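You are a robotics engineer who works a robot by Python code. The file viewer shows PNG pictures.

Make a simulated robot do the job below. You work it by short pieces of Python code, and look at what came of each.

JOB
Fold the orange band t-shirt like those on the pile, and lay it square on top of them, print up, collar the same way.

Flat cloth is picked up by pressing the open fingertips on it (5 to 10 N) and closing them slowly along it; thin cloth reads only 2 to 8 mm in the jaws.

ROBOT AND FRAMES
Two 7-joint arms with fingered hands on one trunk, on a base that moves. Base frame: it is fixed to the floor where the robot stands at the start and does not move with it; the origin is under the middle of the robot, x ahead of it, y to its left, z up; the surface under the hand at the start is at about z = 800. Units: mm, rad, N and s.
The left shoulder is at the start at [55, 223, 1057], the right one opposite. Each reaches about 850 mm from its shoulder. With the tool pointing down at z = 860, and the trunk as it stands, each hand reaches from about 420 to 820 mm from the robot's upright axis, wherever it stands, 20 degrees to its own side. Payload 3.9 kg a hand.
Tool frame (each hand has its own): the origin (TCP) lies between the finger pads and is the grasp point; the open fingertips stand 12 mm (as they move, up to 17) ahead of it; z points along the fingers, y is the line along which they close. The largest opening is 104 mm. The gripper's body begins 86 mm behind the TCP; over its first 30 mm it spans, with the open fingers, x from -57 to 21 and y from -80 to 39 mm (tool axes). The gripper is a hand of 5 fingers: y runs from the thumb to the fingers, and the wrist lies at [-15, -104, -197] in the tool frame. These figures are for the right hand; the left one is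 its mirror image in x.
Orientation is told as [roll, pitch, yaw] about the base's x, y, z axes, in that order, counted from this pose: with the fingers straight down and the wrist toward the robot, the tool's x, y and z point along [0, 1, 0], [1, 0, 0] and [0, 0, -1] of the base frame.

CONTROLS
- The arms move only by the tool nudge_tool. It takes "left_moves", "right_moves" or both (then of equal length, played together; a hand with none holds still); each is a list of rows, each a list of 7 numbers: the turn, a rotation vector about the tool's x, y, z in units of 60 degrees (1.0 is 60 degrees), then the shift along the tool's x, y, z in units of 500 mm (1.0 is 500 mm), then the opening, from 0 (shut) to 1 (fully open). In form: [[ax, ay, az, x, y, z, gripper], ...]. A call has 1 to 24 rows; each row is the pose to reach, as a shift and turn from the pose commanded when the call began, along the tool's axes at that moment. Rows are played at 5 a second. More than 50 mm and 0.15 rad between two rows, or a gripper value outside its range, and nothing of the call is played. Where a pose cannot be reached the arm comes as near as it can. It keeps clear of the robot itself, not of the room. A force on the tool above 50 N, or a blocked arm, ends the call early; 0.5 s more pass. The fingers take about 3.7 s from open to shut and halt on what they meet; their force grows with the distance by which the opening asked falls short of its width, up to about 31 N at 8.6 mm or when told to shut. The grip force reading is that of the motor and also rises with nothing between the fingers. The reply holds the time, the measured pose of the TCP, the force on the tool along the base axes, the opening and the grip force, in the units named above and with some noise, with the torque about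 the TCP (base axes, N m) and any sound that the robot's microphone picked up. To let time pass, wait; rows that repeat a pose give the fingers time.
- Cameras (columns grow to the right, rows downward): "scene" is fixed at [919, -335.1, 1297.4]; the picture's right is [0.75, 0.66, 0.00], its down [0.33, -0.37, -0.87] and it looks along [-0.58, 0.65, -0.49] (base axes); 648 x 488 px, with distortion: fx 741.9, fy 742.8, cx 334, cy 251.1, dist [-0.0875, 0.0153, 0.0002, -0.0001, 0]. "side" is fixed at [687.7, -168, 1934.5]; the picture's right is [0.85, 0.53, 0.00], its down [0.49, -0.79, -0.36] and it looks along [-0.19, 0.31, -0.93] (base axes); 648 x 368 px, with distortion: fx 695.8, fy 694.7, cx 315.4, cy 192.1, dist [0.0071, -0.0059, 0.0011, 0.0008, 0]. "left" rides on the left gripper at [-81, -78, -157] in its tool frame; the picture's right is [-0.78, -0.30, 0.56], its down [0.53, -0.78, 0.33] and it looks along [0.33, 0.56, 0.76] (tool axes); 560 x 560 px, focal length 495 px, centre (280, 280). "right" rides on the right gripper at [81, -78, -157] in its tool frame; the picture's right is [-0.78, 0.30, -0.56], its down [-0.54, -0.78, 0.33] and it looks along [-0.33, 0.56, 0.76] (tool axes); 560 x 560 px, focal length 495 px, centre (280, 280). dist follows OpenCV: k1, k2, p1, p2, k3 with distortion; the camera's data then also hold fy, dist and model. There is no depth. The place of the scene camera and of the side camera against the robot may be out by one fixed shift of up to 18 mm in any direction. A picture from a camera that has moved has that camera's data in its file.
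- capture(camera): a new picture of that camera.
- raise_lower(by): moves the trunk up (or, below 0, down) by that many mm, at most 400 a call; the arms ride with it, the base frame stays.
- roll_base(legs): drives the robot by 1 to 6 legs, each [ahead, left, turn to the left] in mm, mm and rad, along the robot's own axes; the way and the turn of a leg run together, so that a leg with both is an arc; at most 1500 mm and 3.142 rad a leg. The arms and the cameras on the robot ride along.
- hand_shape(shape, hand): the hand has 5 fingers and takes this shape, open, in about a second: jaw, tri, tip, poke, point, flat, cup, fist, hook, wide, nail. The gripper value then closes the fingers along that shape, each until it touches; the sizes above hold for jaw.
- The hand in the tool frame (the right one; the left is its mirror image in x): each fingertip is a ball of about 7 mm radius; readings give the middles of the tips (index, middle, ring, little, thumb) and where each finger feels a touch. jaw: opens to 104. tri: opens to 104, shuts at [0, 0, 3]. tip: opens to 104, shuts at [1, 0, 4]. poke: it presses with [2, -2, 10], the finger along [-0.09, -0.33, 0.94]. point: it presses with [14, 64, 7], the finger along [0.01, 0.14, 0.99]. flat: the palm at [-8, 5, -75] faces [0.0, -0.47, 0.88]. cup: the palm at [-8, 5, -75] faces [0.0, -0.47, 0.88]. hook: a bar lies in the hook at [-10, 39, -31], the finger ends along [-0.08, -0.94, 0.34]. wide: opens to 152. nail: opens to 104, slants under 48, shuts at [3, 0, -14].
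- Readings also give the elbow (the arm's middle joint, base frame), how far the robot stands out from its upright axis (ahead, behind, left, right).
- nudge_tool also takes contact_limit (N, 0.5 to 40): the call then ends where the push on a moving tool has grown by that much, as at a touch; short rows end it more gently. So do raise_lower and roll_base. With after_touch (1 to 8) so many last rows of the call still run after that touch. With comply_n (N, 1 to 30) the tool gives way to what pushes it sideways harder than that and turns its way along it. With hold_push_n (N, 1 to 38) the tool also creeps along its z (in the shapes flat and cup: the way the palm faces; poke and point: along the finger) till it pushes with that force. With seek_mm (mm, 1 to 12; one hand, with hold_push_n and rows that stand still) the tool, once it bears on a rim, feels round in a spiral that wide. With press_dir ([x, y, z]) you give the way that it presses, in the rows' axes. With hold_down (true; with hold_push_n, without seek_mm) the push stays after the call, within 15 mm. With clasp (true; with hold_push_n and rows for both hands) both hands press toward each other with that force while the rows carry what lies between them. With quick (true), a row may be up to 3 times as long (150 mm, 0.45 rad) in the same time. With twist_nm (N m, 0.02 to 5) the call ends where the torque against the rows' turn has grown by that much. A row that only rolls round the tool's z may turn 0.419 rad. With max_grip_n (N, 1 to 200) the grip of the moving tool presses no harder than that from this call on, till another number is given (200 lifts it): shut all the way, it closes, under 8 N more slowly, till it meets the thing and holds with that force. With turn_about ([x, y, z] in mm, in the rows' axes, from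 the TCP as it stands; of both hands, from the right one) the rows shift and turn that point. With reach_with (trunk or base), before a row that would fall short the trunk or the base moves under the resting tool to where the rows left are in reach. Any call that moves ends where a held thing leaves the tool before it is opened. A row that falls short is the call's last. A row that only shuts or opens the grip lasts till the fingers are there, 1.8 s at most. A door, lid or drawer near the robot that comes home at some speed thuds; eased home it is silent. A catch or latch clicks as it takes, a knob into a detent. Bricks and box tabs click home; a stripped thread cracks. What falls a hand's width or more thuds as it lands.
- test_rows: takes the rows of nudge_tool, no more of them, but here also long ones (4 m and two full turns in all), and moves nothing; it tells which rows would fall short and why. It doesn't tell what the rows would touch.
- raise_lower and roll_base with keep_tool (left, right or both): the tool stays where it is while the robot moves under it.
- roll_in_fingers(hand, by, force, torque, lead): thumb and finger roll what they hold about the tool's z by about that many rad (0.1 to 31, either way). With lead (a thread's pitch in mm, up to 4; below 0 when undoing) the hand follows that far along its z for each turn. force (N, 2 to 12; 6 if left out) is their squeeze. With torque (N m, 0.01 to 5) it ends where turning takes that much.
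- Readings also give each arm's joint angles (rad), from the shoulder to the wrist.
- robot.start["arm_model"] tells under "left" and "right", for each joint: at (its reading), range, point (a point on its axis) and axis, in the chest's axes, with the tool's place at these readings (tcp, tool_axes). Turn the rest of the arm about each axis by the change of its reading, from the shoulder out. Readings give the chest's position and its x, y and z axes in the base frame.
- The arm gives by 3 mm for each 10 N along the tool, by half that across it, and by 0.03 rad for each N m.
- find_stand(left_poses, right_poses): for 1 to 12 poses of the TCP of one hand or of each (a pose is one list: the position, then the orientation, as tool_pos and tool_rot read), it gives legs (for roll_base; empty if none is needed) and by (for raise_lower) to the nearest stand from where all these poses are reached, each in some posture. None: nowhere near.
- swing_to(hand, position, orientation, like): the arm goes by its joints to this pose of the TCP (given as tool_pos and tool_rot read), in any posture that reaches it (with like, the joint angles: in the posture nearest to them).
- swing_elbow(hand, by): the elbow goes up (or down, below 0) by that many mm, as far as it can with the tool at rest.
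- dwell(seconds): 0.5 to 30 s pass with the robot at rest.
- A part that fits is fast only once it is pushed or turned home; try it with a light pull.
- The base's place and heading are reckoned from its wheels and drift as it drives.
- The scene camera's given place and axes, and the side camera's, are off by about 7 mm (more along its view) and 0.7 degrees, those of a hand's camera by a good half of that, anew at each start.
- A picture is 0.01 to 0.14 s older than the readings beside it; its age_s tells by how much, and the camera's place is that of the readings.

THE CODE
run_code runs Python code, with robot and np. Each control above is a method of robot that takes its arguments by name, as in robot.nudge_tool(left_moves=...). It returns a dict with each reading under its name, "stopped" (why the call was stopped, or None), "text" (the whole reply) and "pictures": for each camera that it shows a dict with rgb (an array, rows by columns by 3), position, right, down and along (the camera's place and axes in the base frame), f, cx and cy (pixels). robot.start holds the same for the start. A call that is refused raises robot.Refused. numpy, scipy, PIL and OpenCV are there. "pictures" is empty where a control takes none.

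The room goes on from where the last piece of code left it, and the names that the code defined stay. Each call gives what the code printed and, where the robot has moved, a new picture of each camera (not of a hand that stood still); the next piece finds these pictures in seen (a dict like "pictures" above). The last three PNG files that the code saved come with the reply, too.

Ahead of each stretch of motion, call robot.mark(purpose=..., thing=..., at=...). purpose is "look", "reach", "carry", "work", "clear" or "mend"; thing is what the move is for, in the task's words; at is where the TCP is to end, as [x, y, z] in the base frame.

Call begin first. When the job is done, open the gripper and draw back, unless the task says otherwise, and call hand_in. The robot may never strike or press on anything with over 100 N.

Request:
begin()

```text
The code runs in /workdir/runs/start0.
time: 0.0
left_tool_pos: [463.9, 270.5, 1035.1]
left_tool_rot: [-0.002, 0.002, -0.002]
left_ft_force: [0.0, 0.0, 0.0]
left_torque: [0.0, 0.0, 0.0]
left_finger_gap: 103.8
left_finger_force: 0.0
left_shape: jaw
left_fingertips: [[-6.5, 58.2, 2.9], [10.5, 58.6, 3.0], [28.3, 59.5, 0.7], [42.6, 57.2, -19.0], [-0.7, -59.5, 1.3]]
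left_joint angles: [1.539, 0.981, -0.681, 2.075, 1.255, -1.89, 0.841]
left_elbow: [247.0, 488.0, 1036.0]
right_tool_pos: [564.3, -139.5, 1034.3]
right_tool_rot: [0.0, 0.002, 0.0]
right_ft_force: [0.0, 0.0, 0.0]
right_torque: [0.0, 0.0, 0.0]
right_finger_gap: 103.8
right_finger_force: 0.0
right_shape: jaw
right_fingertips: [[7.0, 58.1, 3.5], [-10.5, 58.8, 4.3], [-28.1, 58.9, -0.2], [-42.6, 56.6, -19.5], [0.6, -58.9, 2.0]]
right_joint angles: [1.763, 0.574, -1.049, 1.707, -2.059, 1.772, -2.196]
right_elbow: [339.0, -387.0, 1077.0]
trunk travel left (down, up): [-181.0, 211.0]
robot x, y, heading: [-0.3, -4.2, 0.001]
stands out: [640.0, 420.0, 570.0, 460.0]
chest position: [16.9, 0.3, 1064.4]
chest axes: [[0.9873, -0.0001, -0.1589], [0.0, 1.0, -0.0003], [0.1589, 0.0003, 0.9873]]
at 0 s; pictures: scene, right, left, side
```

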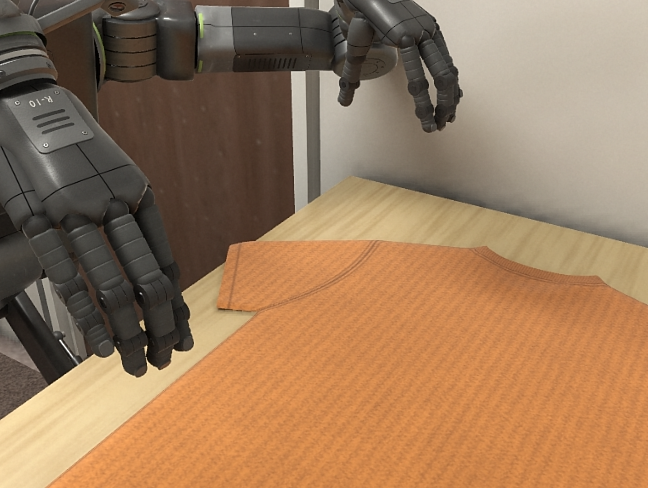

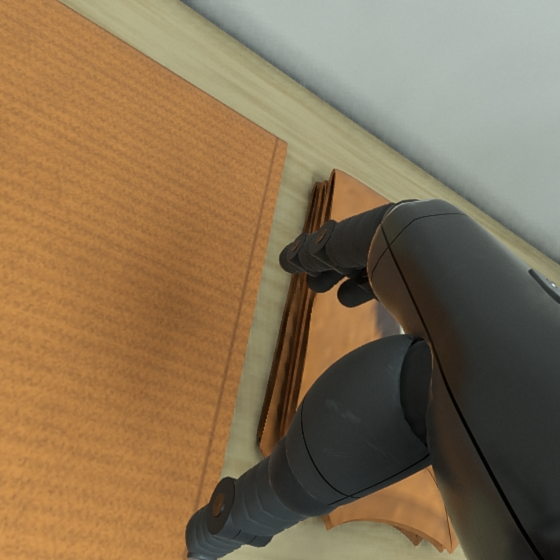

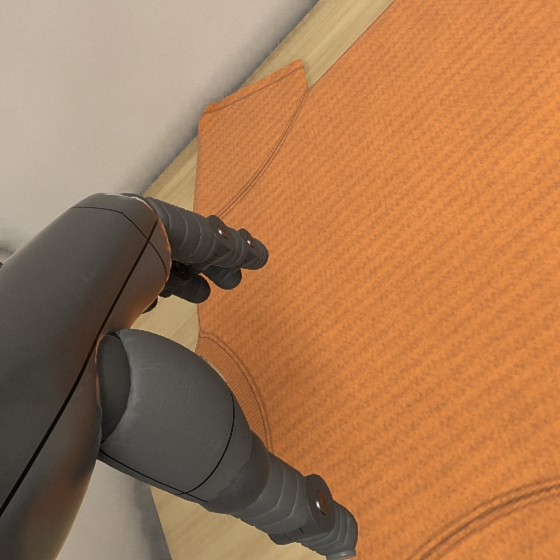

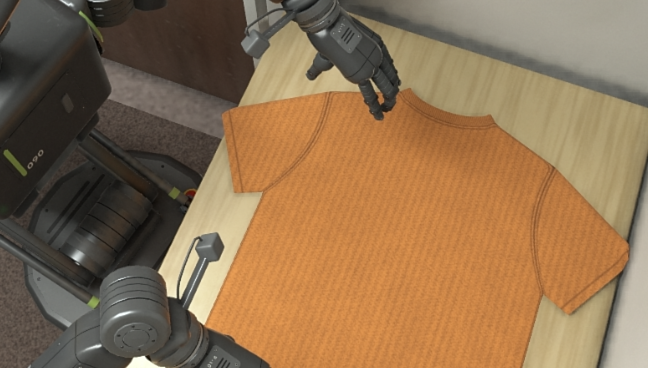

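```python
import cv2, numpy as np
from PIL import Image
print(robot.start.keys())
P=robot.start['pictures']
for k,v in P.items():
    print(k,{a:(b if a!='rgb' else b.shape) for a,b in v.items()})
print(robot.start['arm_model'])
def proj(c,X):
    X=np.asarray(X,float)
    d=X-np.array(c['position'])
    x=d@np.array(c['right']);y=d@np.array(c['down']);z=d@np.array(c['along'])
    x=x/z;y=y/z
    if c.get('dist') is not None:
        k1,k2,p1,p2,k3=c['dist']
        r2=x*x+y*y
        s=1+k1*r2+k2*r2**2+k3*r2**3
        x,y=x*s+2*p1*x*y+p2*(r2+2*x*x), y*s+p1*(r2+2*y*y)+2*p2*x*y
    return np.stack([c['f']*x+c['cx'],c.get('fy',c['f'])*y+c['cy']],-1),z
def ray(c,u,v):
    K=np.array([[c['f'],0,c['cx']],[0,c.get('fy',c['f']),c['cy']],[0,0,1]],float)
    D=np.array(c['dist'],float) if c.get('dist') is not None else np.zeros(5)
    p=cv2.undistortPoints(np.array([[[u,v]]],float),K,D)[0,0]
    d=p[0]*np.array(c['right'])+p[1]*np.array(c['down'])+np.array(c['along'])
    return np.array(c['position'],float),d/np.linalg.norm(d)
def hit(c,u,v,z=800):
    o,d=ray(c,u,v); return o+d*(z-o[2])/d[2]
def top(c,z=800,xr=(150,1150),yr=(-750,650),s=1.0,grid=True):
    # image up = +x, image left = +y
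    xs=np.arange(xr[1],xr[0],-1/s); ys=np.arange(yr[1],yr[0],-1/s)
    X,Y=np.meshgrid(xs,ys,indexing='ij')
    uv,zz=proj(c,np.stack([X,Y,np.full_like(X,z)],-1))
    uv[zz<=0]=-10
    im=cv2.remap(np.ascontiguousarray(c['rgb']),uv[...,0].astype(np.float32),uv[...,1].astype(np.float32),cv2.INTER_CUBIC)
    if grid:
        ov=im.copy()
        for x in range(int(np.ceil(xr[0]/100))*100,int(xr[1])+1,100):
            r=int((xr[1]-x)*s); cv2.line(ov,(0,r),(im.shape[1],r),(0,255,255),1); cv2.putText(im,str(x),(2,r-2),0,0.45,(255,255,255),1)
        for y in range(int(np.ceil(yr[0]/100))*100,int(yr[1])+1,100):
            q=int((yr[1]-y)*s); cv2.line(ov,(q,0),(q,im.shape[0]),(0,255,255),1); cv2.putText(im,str(y),(q+2,12),0,0.45,(255,255,255),1)
        im=cv2.addWeighted(im,0.7,ov,0.3,0)
    return im
def save(n,im): Image.fromarray(im).save(n)
save('t_side.png',top(P['side']))
save('t_right.png',top(P['right']))
save('t_left.png',top(P['left']))
```

```text
dict_keys(['stopped', 'text', 'time', 'left_tool_pos', 'left_tool_rot', 'left_ft_force', 'left_torque', 'left_finger_gap', 'left_finger_force', 'left_shape', 'left_fingertips', 'left_joint angles', 'left_elbow', 'right_tool_pos', 'right_tool_rot', 'right_ft_force', 'right_torque', 'right_finger_gap', 'right_finger_force', 'right_shape', 'right_fingertips', 'right_joint angles', 'right_elbow', 'trunk travel left (down, up)', 'robot x, y, heading', 'stands out', 'chest position', 'chest axes', 'pictures', 'arm_model'])
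scene {'position': array([ 919. , -335.1, 1297.4]), 'right': array([0.7471, 0.6648, 0.    ]), 'down': array([ 0.3252, -0.3654, -0.8722]), 'along': array([-0.5798,  0.6516, -0.4891]), 'f': 741.9, 'cx': 334.0, 'cy': 251.1, 'fy': 742.8, 'dist': array([-0.0875,  0.0153,  0.0002, -0.0001,  0.    ]), 'model': 'radial', 'age_s': 0.095, 'rgb': (488, 648, 3)}
right {'position': array([ 485.7,  -58.4, 1191.3]), 'right': array([ 0.2973, -0.7767,  0.5553]), 'down': array([-0.7769, -0.5349, -0.3322]), 'along': array([ 0.5551, -0.3326, -0.7624]), 'f': 495.0, 'cx': 280.0, 'cy': 280.0, 'age_s': 0.048, 'rgb': (560, 560, 3)}
left {'position': array([ 385.9,  189.6, 1192.6]), 'right': array([-0.2983, -0.776 , -0.5558]), 'down': array([-0.7766,  0.5359, -0.3314]), 'along': array([ 0.555 ,  0.3328, -0.7624]), 'f': 495.0, 'cx': 280.0, 'cy': 280.0, 'age_s': 0.041, 'rgb': (560, 560, 3)}
side {'position': array([ 687.7, -168. , 1934.5]), 'right': array([0.8507, 0.5257, 0.    ]), 'down': array([ 0.4895, -0.7921, -0.3645]), 'along': array([-0.1916,  0.3101, -0.9312]), 'f': 695.8, 'cx': 315.4, 'cy': 192.1, 'fy': 694.7, 'dist': array([ 0.0071, -0.0059,  0.0011,  0.0008,  0.    ]), 'model': 'radial', 'age_s': 0.06, 'rgb': (368, 648, 3)}
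{'left': {'at': [1.5399, 0.9814, -0.68085, 2.07432, 1.25472, -1.89089, 0.84195], 'range': [[-1.15192, 2.96706], [-0.40143, 2.56563], [-2.56563, 2.56563], [0.03491, 2.51327], [-2.86234, 2.86234], [-2.00713, 2.00713], [-3.00197, 3.00197]], 'point': [[39.1, 153.2, -0.8], [39.1, 222.7, -0.8], [93.7, 304.4, -2.4], [232.0, 488.0, 9.1], [267.3, 430.7, 81.4], [310.6, 285.2, 220.0], [350.2, 285.1, 181.9]], 'axis': [[0.0001, -1.0, -0.0003], [0.0298, -0.0003, 0.9996], [-0.5556, -0.8313, 0.0163], [0.6269, -0.4317, -0.6486], [-0.2103, 0.7078, -0.6743], [-0.5182, -0.6656, -0.537], [-0.7207, 0.0017, 0.6933]], 'slides': [False, False, False, False, False, False, False], 'tcp': [444.9, 269.8, 41.8], 'tool_axes': [[0.0016, 1.0, -0.0009], [0.9874, -0.0014, 0.1583], [0.1583, -0.0011, -0.9874]]}, 'right': {'at': [1.76243, 0.57439, -1.04929, 1.70676, -2.05879, 1.77238, -2.1951], 'range': [[-1.15192, 2.96706], [-0.40143, 2.56563], [-2.56563, 2.56563], [0.03491, 2.51327], [-2.86234, 2.86234], [-2.00713, 2.00713], [-3.00197, 3.00197]], 'point': [[39.1, -153.9, -0.9], [39.1, -223.4, -1.0], [120.1, -276.8, 14.8], [316.4, -386.8, 63.2], [358.1, -318.7, 121.4], [409.8, -155.3, 235.0], [449.5, -155.2, 196.9]], 'axis': [[0.0001, -1.0, -0.0003], [0.1915, 0.0003, -0.9815], [0.824, -0.5433, 0.1606], [-0.4317, -0.4185, 0.7991], [0.2518, 0.7947, 0.5523], [-0.5627, 0.5845, -0.5846], [0.721, 0.0011, -0.6929]], 'slides': [False, False, False, False, False, False, False], 'tcp': [544.3, -140.1, 56.9], 'tool_axes': [[-0.0008, 1.0, 0.0008], [0.9873, 0.0007, 0.1589], [0.1589, 0.0009, -0.9873]]}}
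at 0 s; pictures: t_side.png, t_right.png, t_left.png
```

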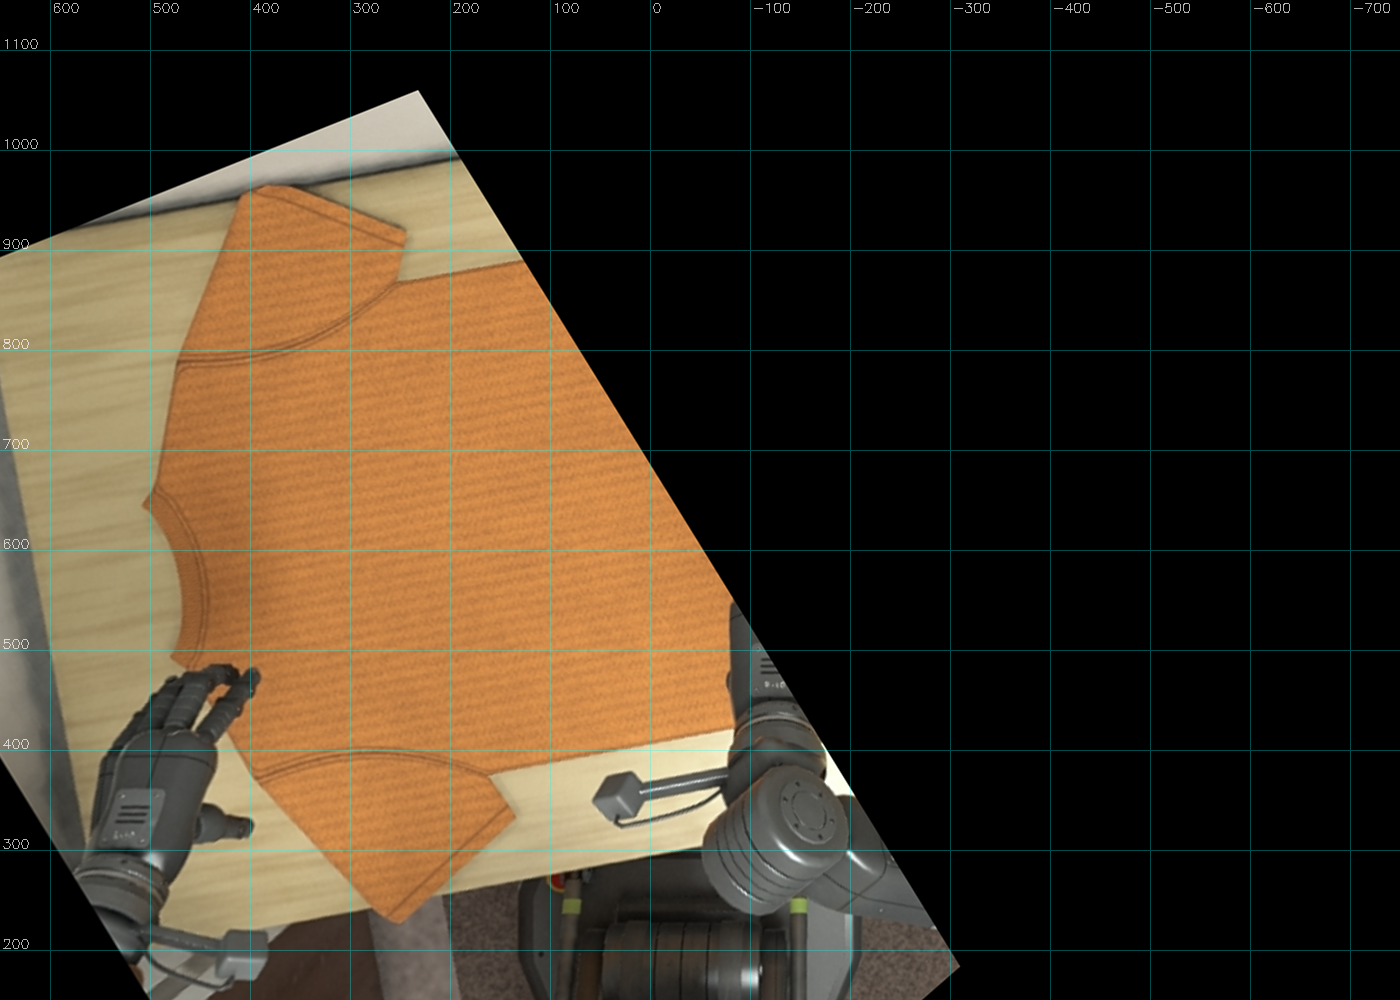

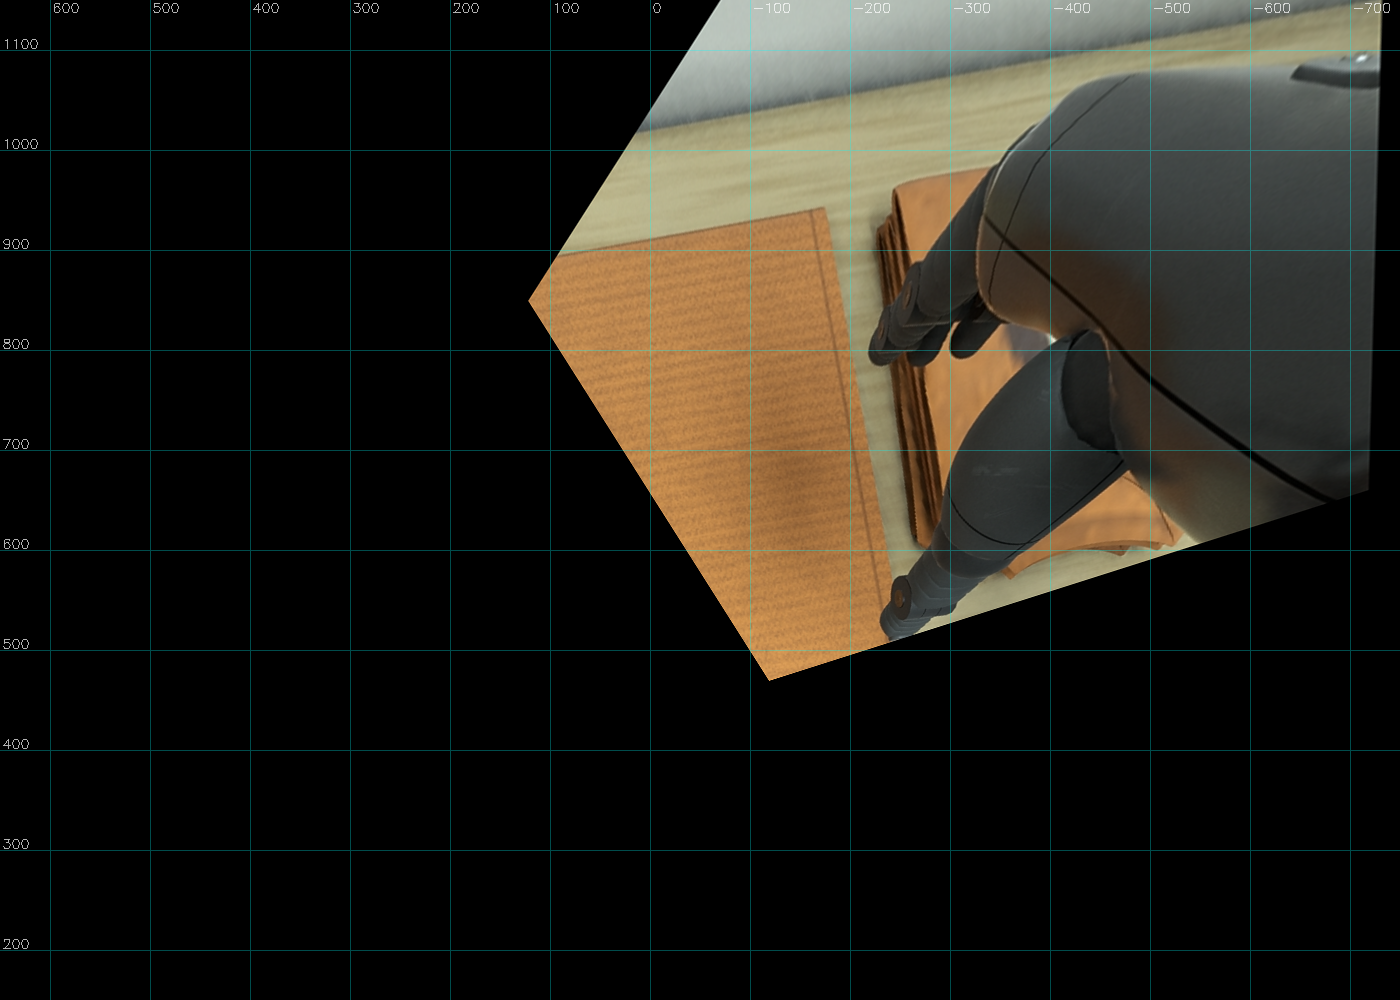

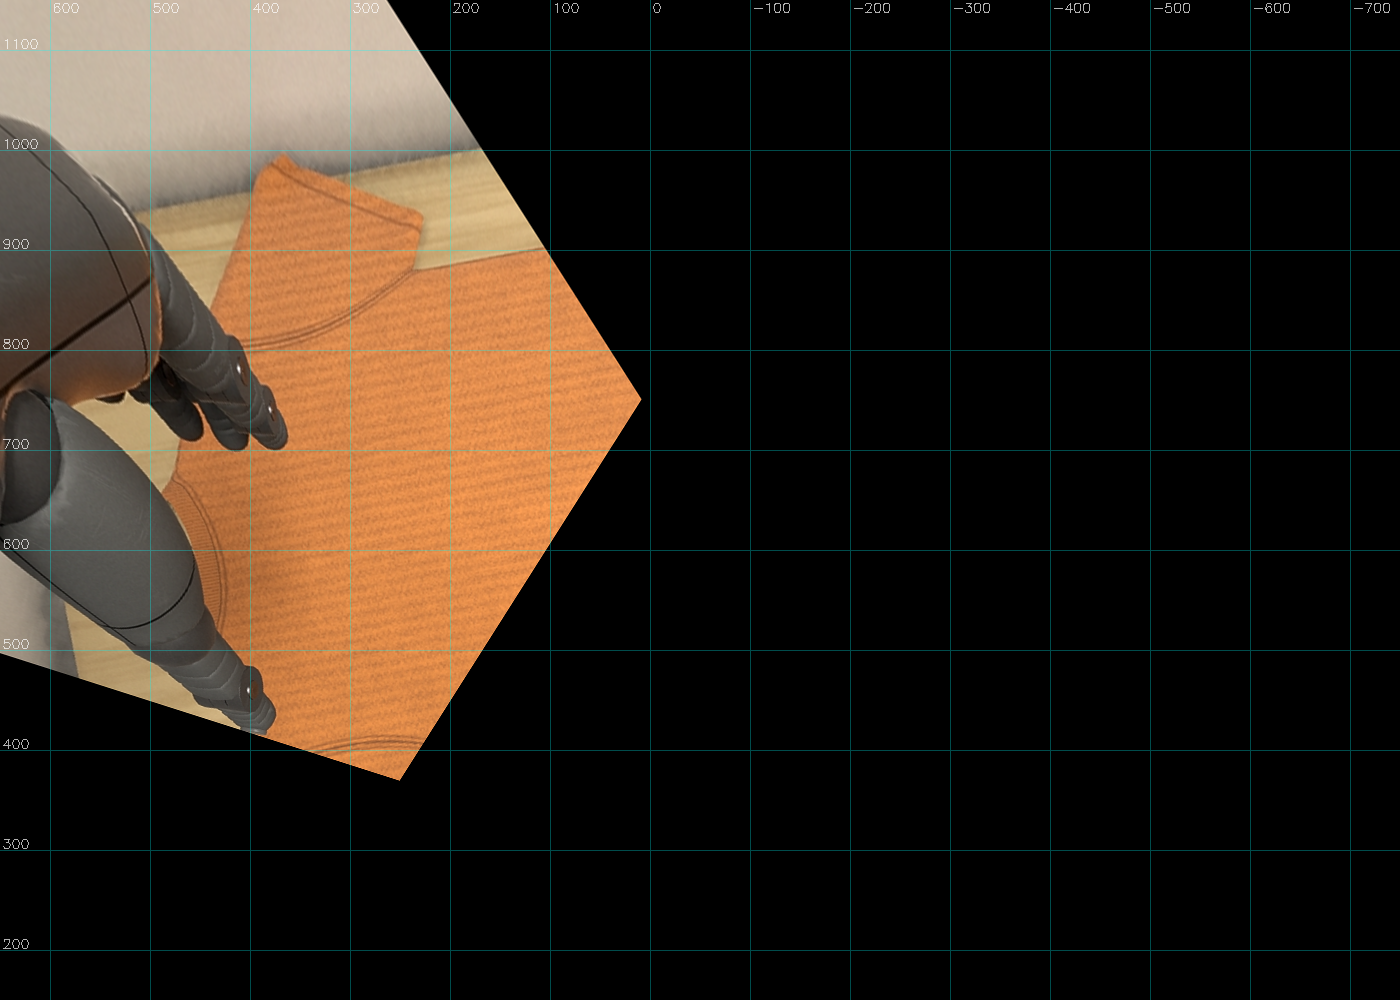

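```python
def zoom(c,box,k=3):
    x0,y0,x1,y1=box
    return cv2.resize(c['rgb'][y0:y1,x0:x1],None,fx=k,fy=k,interpolation=cv2.INTER_CUBIC)
save('z1.png',zoom(P['right'],(180,120,560,560),3))
save('z2.png',zoom(P['side'],(0,0,648,368),2))
save('z3.png',top(P['scene'],xr=(150,1050),yr=(-300,700)))
```

```text
at 0 s; pictures: z1.png, z2.png, z3.png
```

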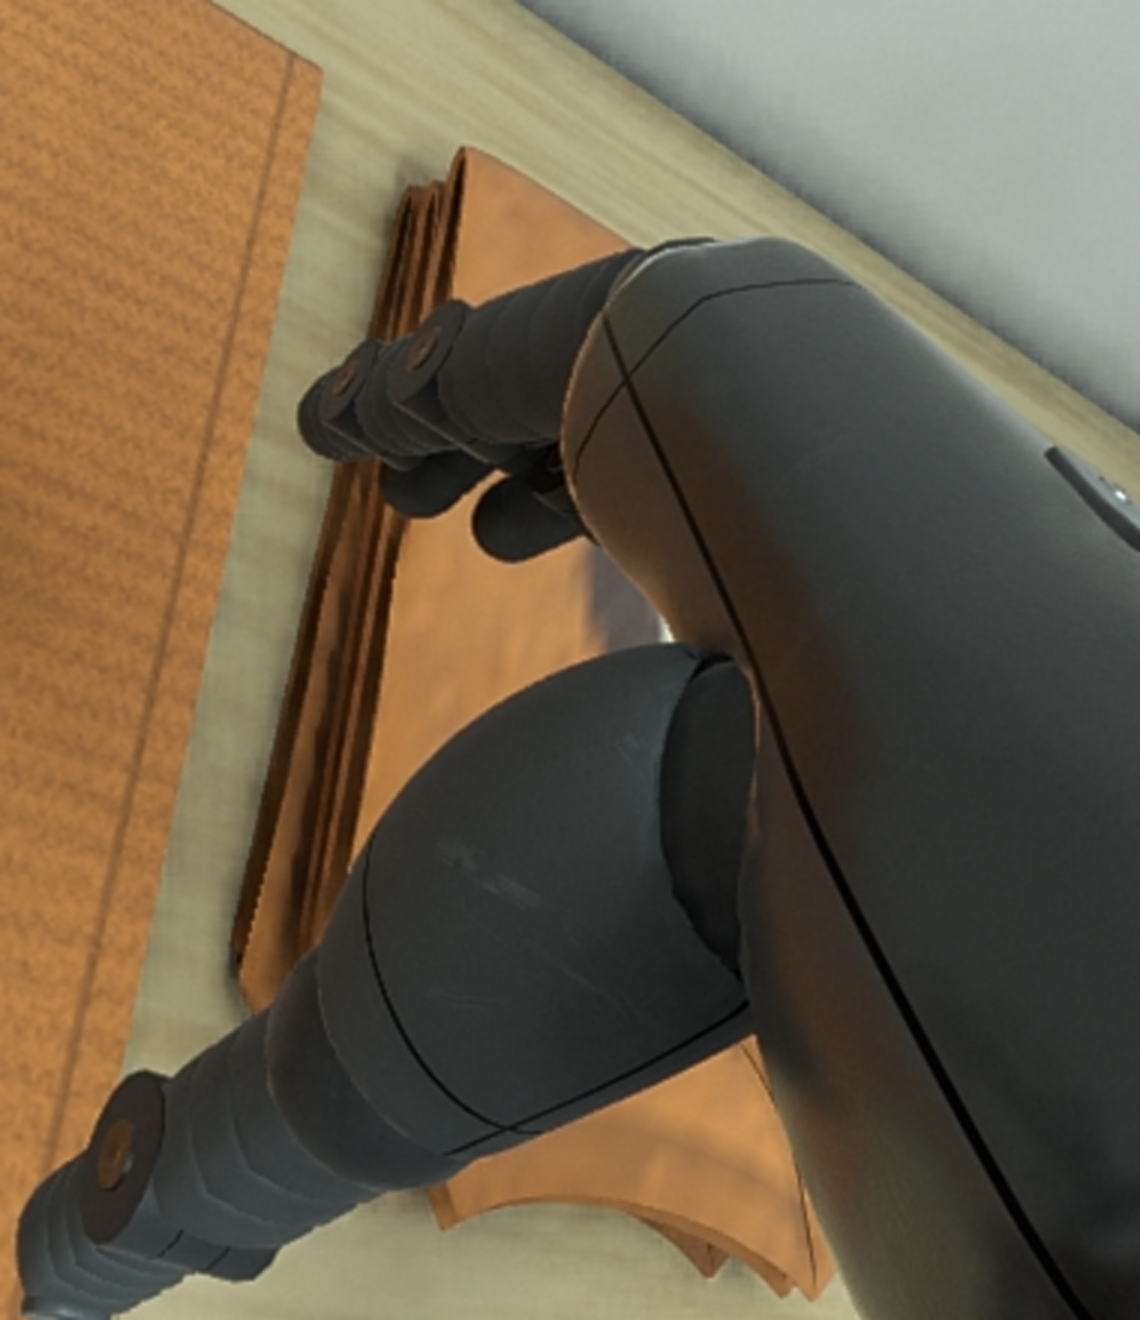

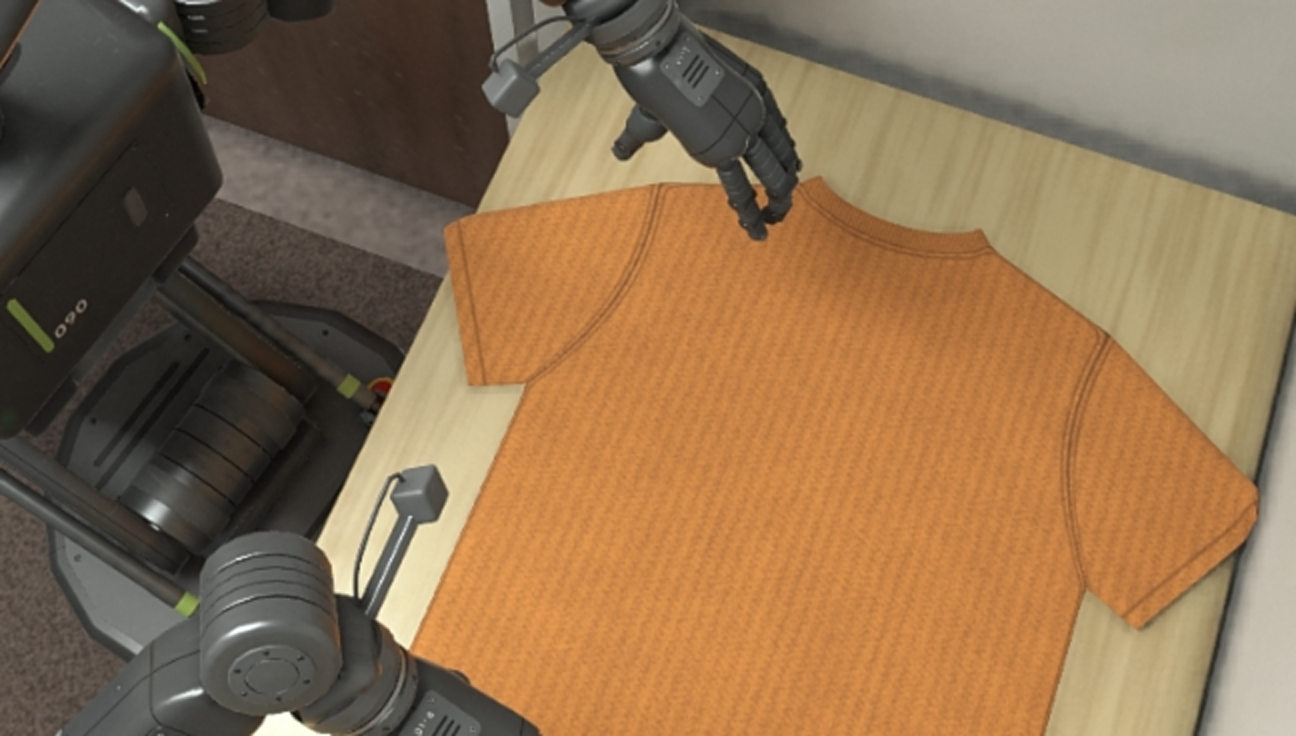

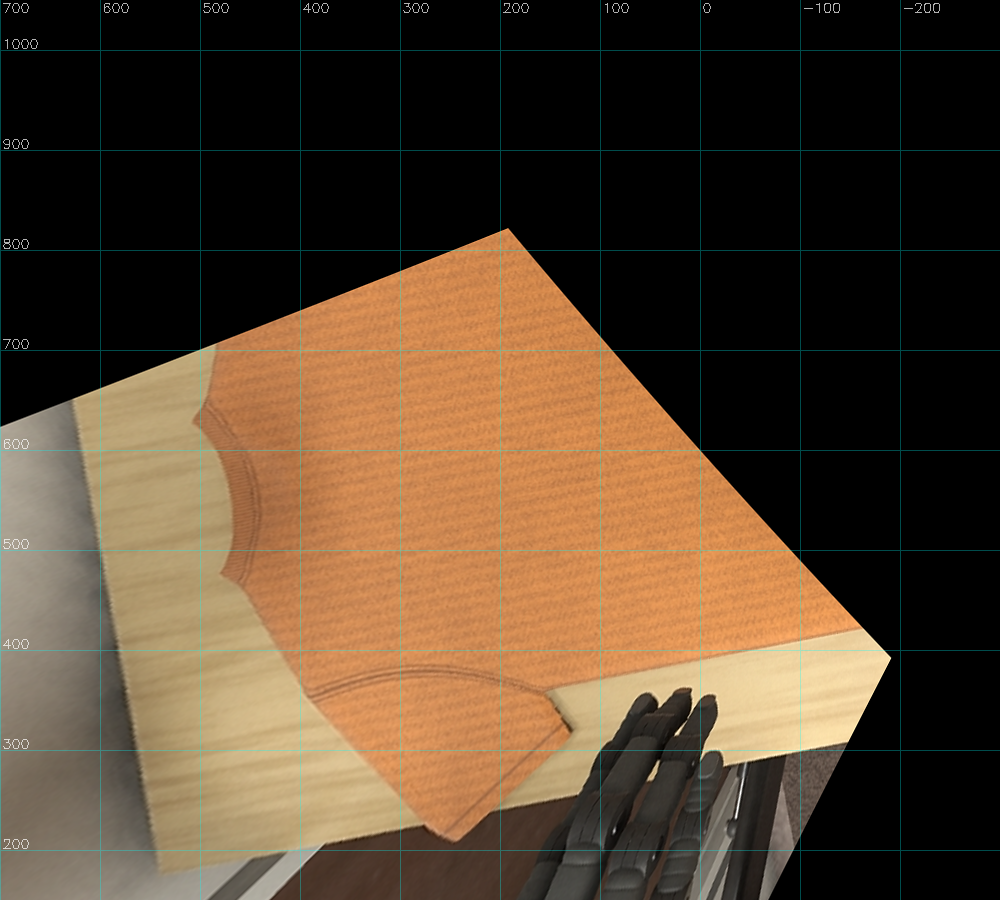

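```python
from scipy.spatial.transform import Rotation as Rot, Slerp
TH=np.radians(10.0)
U=np.array([np.cos(TH),np.sin(TH),0]);V=np.array([-np.sin(TH),np.cos(TH),0]);Z=np.array([0,0,1.])
def W(u,v,z): return u*U+v*V+z*Z
def T(p): p=np.asarray(p,float); return np.array([p@U,p@V,p[2]])
R0=np.array([[0,1,0],[1,0,0],[0,0,-1.]]).T
def Rm(rpy): return Rot.from_euler('xyz',rpy).as_matrix()@R0
def rpy(R): return Rot.from_matrix(R@R0.T).as_euler('xyz')
def RT(yaw=0,pitch=0,roll=0):
    # table frame, degrees: hand yaw first, then lean about table v (pitch) and table u (roll)
    return Rot.from_rotvec(U*np.radians(roll)).as_matrix()@Rot.from_rotvec(V*np.radians(pitch)).as_matrix()@Rot.from_rotvec(Z*(TH+np.radians(yaw))).as_matrix()@R0
def pose(p,R): return [float(a) for a in p]+[float(a) for a in rpy(R)]
last=robot.start
def cur(h): return np.array(last[h+'_tool_pos'],float),Rm(last[h+'_tool_rot'])
for nm,c,pts in [('right',P['right'],[(287,143),(335,169),(316,182),(258,440),(328,529),(452,553),(417,545)])]:
    for q in pts: print(q,[T(hit(c,*q,z)).round() for z in (800,820,840)])
print('base front', T(hit(P['side'],200,175,250)).round(), T(hit(P['side'],25,265,250)).round())
def fs(l,r):
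    o=robot.find_stand(left_poses=l,right_poses=r); print(o['text'][:400])
print('near')
fs([pose(W(335,130,805),RT()),pose(W(520,130,980),RT()),pose(W(700,130,820),RT())],[pose(W(425,-310,805),RT()),pose(W(520,-310,900),RT()),pose(W(630,-310,820),RT())])
print('far')
fs([pose(W(950,130,805),RT()),pose(W(790,130,980),RT()),pose(W(600,130,820),RT())],[pose(W(880,-310,805),RT()),pose(W(790,-310,900),RT()),pose(W(690,-310,820),RT())])
```

```text
(287, 143) [array([ 898., -335.,  800.]), array([ 876., -325.,  820.]), array([ 854., -315.,  840.])]
(335, 169) [array([ 905., -409.,  800.]), array([ 883., -395.,  820.]), array([ 860., -381.,  840.])]
(316, 182) [array([ 868., -384.,  800.]), array([ 847., -371.,  820.]), array([ 827., -359.,  840.])]
(258, 440) [array([ 558., -367.,  800.]), array([ 553., -355.,  820.]), array([ 549., -344.,  840.])]
(328, 529) [array([ 501., -455.,  800.]), array([ 499., -439.,  820.]), array([ 497., -423.,  840.])]
(452, 553) [array([ 505., -622.,  800.]), array([ 503., -598.,  820.]), array([ 501., -573.,  840.])]
(417, 545) [array([ 505., -570.,  800.]), array([ 503., -548.,  820.]), array([ 501., -526.,  840.])]
base front [105. 261. 250.] [-197. -122.  250.]
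near
legs: [[150.0, 0.0, 0.0]]
by: 200.0
far
legs: [[225.0, 0.0, 0.0], [0.0, 0.0, 0.262]]
by: 0.0
at 0 s; pictures: scene, side
```

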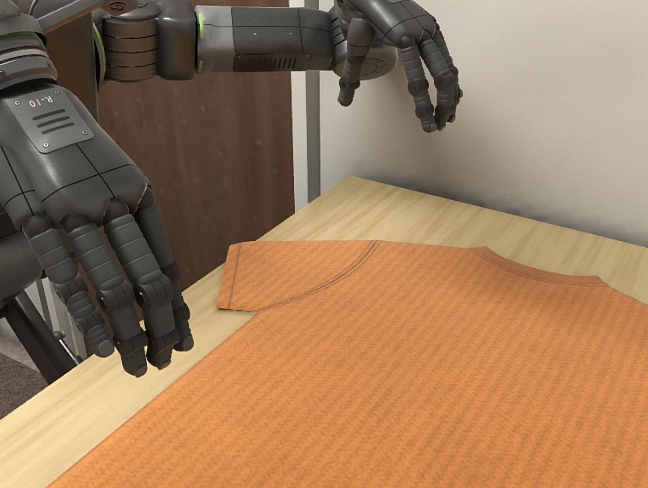

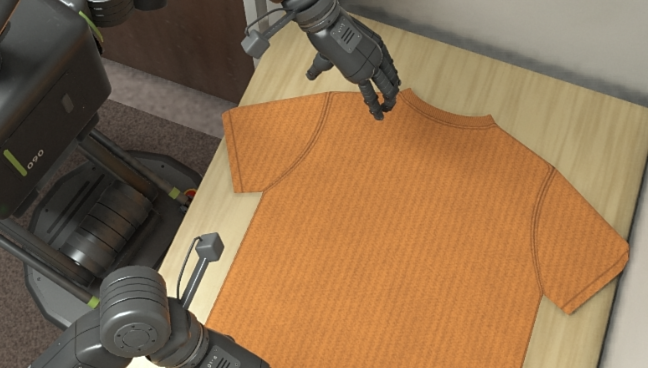

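```python
from scipy.optimize import least_squares
AM=robot.start['arm_model']
def fk(h,q,full=False):
    m=AM[h]; R=np.eye(3); t=np.zeros(3); pts=[]
    for i in range(7):
        a=np.array(m['axis'][i]);a=a/np.linalg.norm(a);p=np.array(m['point'][i])
        pts.append(R@p+t)
        Ri=Rot.from_rotvec(a*(q[i]-m['at'][i])).as_matrix()
        t=R@(p-Ri@p)+t; R=R@Ri
    P_=R@np.array(m['tcp'])+t; Rt=R@np.array(m['tool_axes']).T
    return (P_,Rt,np.array(pts)) if full else (P_,Rt)
def chest(bu,bv,head,dz=0,pitch=0.1596,fx=17):
    Rc=Rot.from_euler('yz',[pitch,TH+np.radians(head)]).as_matrix()
    return W(bu,bv,1064.4+dz)+Rot.from_euler('z',TH+np.radians(head)).apply([fx,0,0]),Rc
def ik(h,ch,p,R,q0):
    c,Rc=ch; pl=Rc.T@(p-c); Rl=Rc.T@R
    rg=np.array(AM[h]['range']); lo=rg[:,0]+0.04;hi=rg[:,1]-0.04
    q0=np.clip(q0,lo+1e-4,hi-1e-4)
    def f(q):
        a,b=fk(h,q); return np.r_[a-pl,300*Rot.from_matrix(b@Rl.T).as_rotvec(),1.0*(q-q0)]
    s=least_squares(f,q0,bounds=(lo,hi),max_nfev=60)
    r=f(s.x); pts=fk(h,s.x,True)[2]@Rc.T+c
    return s.x,np.linalg.norm(r[:3]),np.linalg.norm(r[3:6])/300,pts
for h,v in (('left',200),('right',-240)):
    for pitch in (0,-20,-35):
        out=[]
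        for u in range(250,951,50):
            q,e,er,pts=ik(h,chest(0,0,0),W(u,v,808),RT(0,pitch),np.array(AM[h]['at']))
            out.append('%d:%.0f'%(u,e+er*300))
        print(h,pitch,' '.join(out))
print(RT(0,-20)[:,2])
```

```text
left 0 250:172 300:115 350:57 400:0 450:0 500:0 550:0 600:0 650:0 700:0 750:0 800:13 850:71 900:130 950:188
left -20 250:172 300:147 350:91 400:47 450:0 500:0 550:0 600:0 650:0 700:0 750:0 800:0 850:7 900:66 950:124
left -35 250:111 300:108 350:85 400:45 450:0 500:0 550:0 600:0 650:0 700:0 750:0 800:0 850:0 900:36 950:90
right 0 250:164 300:111 350:54 400:0 450:0 500:0 550:0 600:0 650:0 700:0 750:0 800:18 850:74 900:132 950:189
right -20 250:176 300:158 350:97 400:52 450:19 500:9 550:0 600:0 650:0 700:0 750:0 800:0 850:9 900:67 950:125
right -35 250:154 300:110 350:90 400:61 450:45 500:47 550:48 600:48 650:45 700:41 750:34 800:22 850:2 900:37 950:91
[ 0.33682409  0.05939117 -0.93969262]
at 0 s; pictures: none, as the robot has not moved
```

```python
c=P['right']; p0,Rr=cur('right')
camR={'pos':Rr.T@(c['position']-p0),'ax':Rr.T@np.array([c['right'],c['down'],c['along']]).T}
def cam_at(p,R,cm=camR):
    A=R@cm['ax']; return dict(position=p+R@cm['pos'],right=A[:,0],down=A[:,1],along=A[:,2],f=495,cx=280,cy=280)
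mask=np.zeros((560,560),np.uint8)
cv2.fillPoly(mask,[np.array([(560,270),(440,195),(385,195),(325,215),(270,250),(250,300),(230,400),(180,520),(180,560),(560,560)],np.int32)],1)
free=cv2.distanceTransform(np.pad(1-mask,1),cv2.DIST_L2,3)[1:-1,1:-1]
pts=np.array([W(u,v,z) for u in np.linspace(490,880,5) for v in np.linspace(-360,-650,4) for z in (800,835)])
res=[]
for u in (380,420,460,500):
 for v in (-260,-310,-360,-420):
  for z in (1000,1050,1100,1150,1200):
   for yaw in range(-70,11,10):
    for pitch in (-20,-10,0,10,20):
     for roll in (-20,-10,0,10):
      R=RT(yaw,pitch,roll); uv,_=proj(cam_at(W(u,v,z),R),pts)
      if uv.min()<0 or uv.max()>559: continue
      m=free[uv[:,1].astype(int),uv[:,0].astype(int)].min()
      if m>3:
        cost=np.linalg.norm([u-484,v+219,z-1034])+np.linalg.norm([u-435,v+310,z-830])+2*250*np.linalg.norm(Rot.from_matrix(R@RT().T).as_rotvec())
        res.append((round(cost),u,v,z,yaw,pitch,roll,round(float(m))))
res.sort()
for r in res[:15]:
    q,e,er,_=ik('right',chest(-80,-80,0),W(*r[1:4]),RT(*r[4:7]),np.array(AM['right']['at']))
    print(r,round(e),round(er,2))
```

```text
(785, 380, -310, 1200, -10, 0, -20, 7) 0 0.0
(870, 420, -260, 1200, -30, 0, -20, 8) 0 0.0
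(888, 500, -260, 1200, -30, 10, -20, 6) 0 0.0
(891, 380, -260, 1200, -30, 0, -20, 11) 0 0.0
at 0 s; pictures: none, as the robot has not moved
```

```python
pts=np.array([W(u,v,z) for u in np.linspace(500,875,5) for v in np.linspace(-370,-635,4) for z in (800,832)])
res=[]
Rs={(y,p,r):RT(y,p,r) for y in range(-50,31,10) for p in (-30,-20,-10,0,10,20) for r in (-50,-40,-30,-20,-10,0)}
ang={k:np.linalg.norm(Rot.from_matrix(R@RT().T).as_rotvec()) for k,R in Rs.items()}
for u in (340,380,420,460,500):
 for v in (-210,-260,-310,-360,-420):
  for z in (950,1000,1050,1100,1150,1200):
   for k,R in Rs.items():
      uv,_=proj(cam_at(W(u,v,z),R),pts)
      if uv.min()<0 or uv.max()>559: continue
      m=free[uv[:,1].astype(int),uv[:,0].astype(int)].min()
      if m>3:
        cost=np.linalg.norm([u-484,v+219,z-1034])+np.linalg.norm([u-435,v+310,z-830])+2*200*ang[k]
        res.append((round(cost),u,v,z,*k,round(float(m))))
res.sort()
for r in res[:20]:
    q,e,er,_=ik('right',chest(-80,-80,0),W(*r[1:4]),RT(*r[4:7]),np.array(AM['right']['at']))
    print(r,round(e),round(er,2))
```

```text
(565, 460, -260, 1050, -10, 0, -40, 13) 0 0.0
(584, 460, -210, 1050, -20, 0, -40, 9) 0 0.0
(586, 460, -260, 1000, 0, 0, -50, 11) 0 0.0
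(591, 420, -260, 1050, -10, 0, -40, 21) 0 0.0
(591, 420, -260, 1050, 0, -10, -40, 8) 0 0.0
(593, 420, -260, 1050, -10, -10, -40, 9) 0 0.0
(593, 460, -260, 1000, -10, 0, -50, 11) 0 0.0
(596, 420, -210, 1050, -10, 0, -40, 3) 0 0.0
(597, 460, -210, 1000, -10, -10, -50, 16) 0 0.0
(597, 460, -210, 1000, -10, 0, -50, 27) 0 0.0
(597, 460, -210, 1000, 0, -10, -50, 14) 0 0.0
(602, 500, -210, 1000, -10, -10, -50, 6) 0 0.0
(602, 500, -210, 1000, -10, 0, -50, 21) 0 0.0
(610, 420, -260, 1000, 0, 0, -50, 11) 0 0.0
(610, 460, -210, 1000, -20, -10, -50, 16) 0 0.0
(611, 380, -310, 1000, -10, -10, -40, 7) 0 0.0
(612, 420, -310, 1050, 0, 0, -40, 9) 0 0.0
(613, 420, -260, 950, -20, -10, -50, 7) 0 0.0
(614, 500, -210, 1000, -10, 10, -50, 10) 0 0.0
(615, 500, -210, 1000, -20, -10, -50, 6) 0 0.0
at 0 s; pictures: none, as the robot has not moved
```

```python
from scipy.interpolate import PchipInterpolator
grip={'left':1.0,'right':1.0}
def mkrows(h,ps,Rs_,gs,start=None):
    p0,Rc=start if start is not None else cur(h)
    rows=[]
    for p,R,g in zip(ps,Rs_,gs):
        rv=Rot.from_matrix(Rc.T@R).as_rotvec()/np.radians(60)
        rows.append([float(a) for a in (*rv,*(Rc.T@(p-p0)/500),np.clip(g,0,1))])
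    return rows
def interp(h,wps,s):
    # wps: list of (p,R,g); s in 0..len(wps); smooth curve from the present pose
    p0,Rc=cur(h)
    Ps=np.array([p0]+[w[0] for w in wps]); k=np.arange(len(Ps))
    rv=np.array([np.zeros(3)]+[Rot.from_matrix(w[1]@Rc.T).as_rotvec() for w in wps])
    g=np.array([grip[h]]+[w[2] for w in wps])
    return PchipInterpolator(k,Ps)(s),Rot.from_rotvec(PchipInterpolator(k,rv)(s)).as_matrix()@Rc,np.interp(s,k,g)
def plan(left=None,right=None,step=35,astep=0.12,nmin=2,ease=True):
    H={h:w for h,w in (('left',left),('right',right)) if w}
    n=len(next(iter(H.values()))); s=np.linspace(0,n,400)
    cost=np.zeros(399)
    for h,w in H.items():
        p,R,g=interp(h,w,s)
        d=np.linalg.norm(np.diff(p,axis=0),axis=1)/step
        a=Rot.from_matrix(R[1:]@R[:-1].transpose(0,2,1)).magnitude()/astep
        cost=np.maximum(cost,np.maximum(d,a))
    cum=np.r_[0,np.cumsum(cost+1e-6)]
    N=max(nmin,int(np.ceil(cum[-1]*(1.2 if ease else 1))))
    t=np.arange(1,N+1)/N
    if ease: t=t-0.2*np.sin(2*np.pi*t)/(2*np.pi)
    ss=np.interp(t*cum[-1],cum,s)
    return {h:interp(h,w,ss) for h,w in H.items()}
def show(r):
    print('t',r.get('time'),'stopped',r['stopped'])
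    for h in ('left','right'):
        if h+'_tool_pos' in r:
            print(h,'uvz',T(r[h+'_tool_pos']).round(1),'rot',np.degrees(r[h+'_tool_rot']).round(1),'F',r[h+'_ft_force'],'gap',r[h+'_finger_gap'],'ff',r[h+'_finger_force'],'elbow',T(r[h+'_elbow']).round(),'q',r[h+'_joint angles'])
    print('base',r.get('robot x, y, heading'),'chest',r.get('chest position'),r.get('trunk travel left (down, up)'))
def upd(r):
    global last
    last={**last,**r}; return r
def test(pl):
    kw={h+'_moves':mkrows(h,*v) for h,v in pl.items()}
    print(len(next(iter(kw.values()))),'rows:',robot.test_rows(**kw)['text'])
def go(pl,quiet=False,**k):
    kw={h+'_moves':mkrows(h,*v) for h,v in pl.items()}
    r=upd(robot.nudge_tool(**kw,**k))
    for h,v in pl.items(): grip[h]=float(v[2][-1])
    if not quiet: show(r)
    return r
tp=W(480,-230,1045);tR=RT(-12,0,-44)
uv,_=proj(cam_at(tp,tR),pts); print(free[uv[:,1].astype(int),uv[:,0].astype(int)].min(), T(cam_at(tp,tR)['position']))
pl=plan(right=[(tp,tR,0.7)]); test(pl)
robot.mark(purpose='look',thing='pile of folded t-shirts',at=[float(a) for a in tp])
r=go(pl); print(r['text'])
L1=robot.capture(camera='right')['pictures']['right']
save('z1.png',zoom(L1,(0,0,560,560),2))
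```

```text
8.595 [ 419.67225233  -52.1821441  1091.3200063 ]
8 rows: every row is in reach
right fingertips at the last pose, as now bent (base frame): [[570.0, -140.0, 1047.0], [569.0, -153.0, 1058.0], [568.0, -163.0, 1072.0], [562.0, -161.0, 1096.0], [453.0, -146.0, 1035.0]]
t 2.1 stopped None
left uvz [ 503.5  186.1 1034.9] rot [-0.1  0.2 -0.1] F [0.0, 0.1, -0.4] gap 103.8 ff 0.1 elbow [ 328.  439. 1037.] q [1.534, 0.983, -0.682, 2.075, 1.253, -1.888, 0.841]
right uvz [ 479.2 -230.  1044.8] rot [-43.2  -8.3   1.2] F [0.4, 0.1, 0.0] gap 74.5 ff 2.0 elbow [ 260. -366. 1228.] q [2.311, 0.344, -1.822, 1.881, -1.993, 1.901, -2.032]
base [-0.3, -4.2, 0.001] chest [16.0, 0.5, 1065.5] [-181.0, 211.0]
time: 2.1
left_tool_pos: [463.5, 270.7, 1034.9]
left_tool_rot: [-0.002, 0.003, -0.002]
left_ft_force: [0.0, 0.1, -0.4]
left_torque: [-0.02, -0.03, 0.0]
left_finger_gap: 103.8
left_finger_force: 0.1
left_shape: jaw
left_fingertips: [[-6.5, 58.2, 2.9], [10.5, 58.6, 3.0], [28.3, 59.5, 0.7], [42.6, 57.2, -19.0], [-0.7, -59.5, 1.3]]
left_joint angles: [1.534, 0.983, -0.682, 2.075, 1.253, -1.888, 0.841]
left_elbow: [247.0, 489.0, 1037.0]
right_tool_pos: [511.9, -143.3, 1044.8]
right_tool_rot: [-0.754, -0.145, 0.021]
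right_ft_force: [0.4, 0.1, 0.0]
right_torque: [0.01, 0.05, -0.04]
right_finger_gap: 74.5
right_finger_force: 2.0
right_shape: jaw
right_fingertips: [[5.4, 42.7, 3.7], [-11.0, 42.6, 3.6], [-27.7, 42.9, 0.4], [-43.2, 46.0, -13.7], [-0.6, -43.3, 4.7]]
right_joint angles: [2.311, 0.344, -1.822, 1.881, -1.993, 1.901, -2.032]
right_elbow: [320.0, -315.0, 1228.0]
right joints allow a turn about the tool's z of: [1.396, -0.873]
trunk travel left (down, up): [-181.0, 211.0]
robot x, y, heading: [-0.3, -4.2, 0.001]
stands out: [580.0, 420.0, 570.0, 380.0]
chest position: [16.0, 0.5, 1065.5]
chest axes: [[0.9876, -0.0002, -0.157], [0.0001, 1.0, -0.0005], [0.157, 0.0005, 0.9876]]
at 2 s; pictures: scene, right, side, z1.png
```

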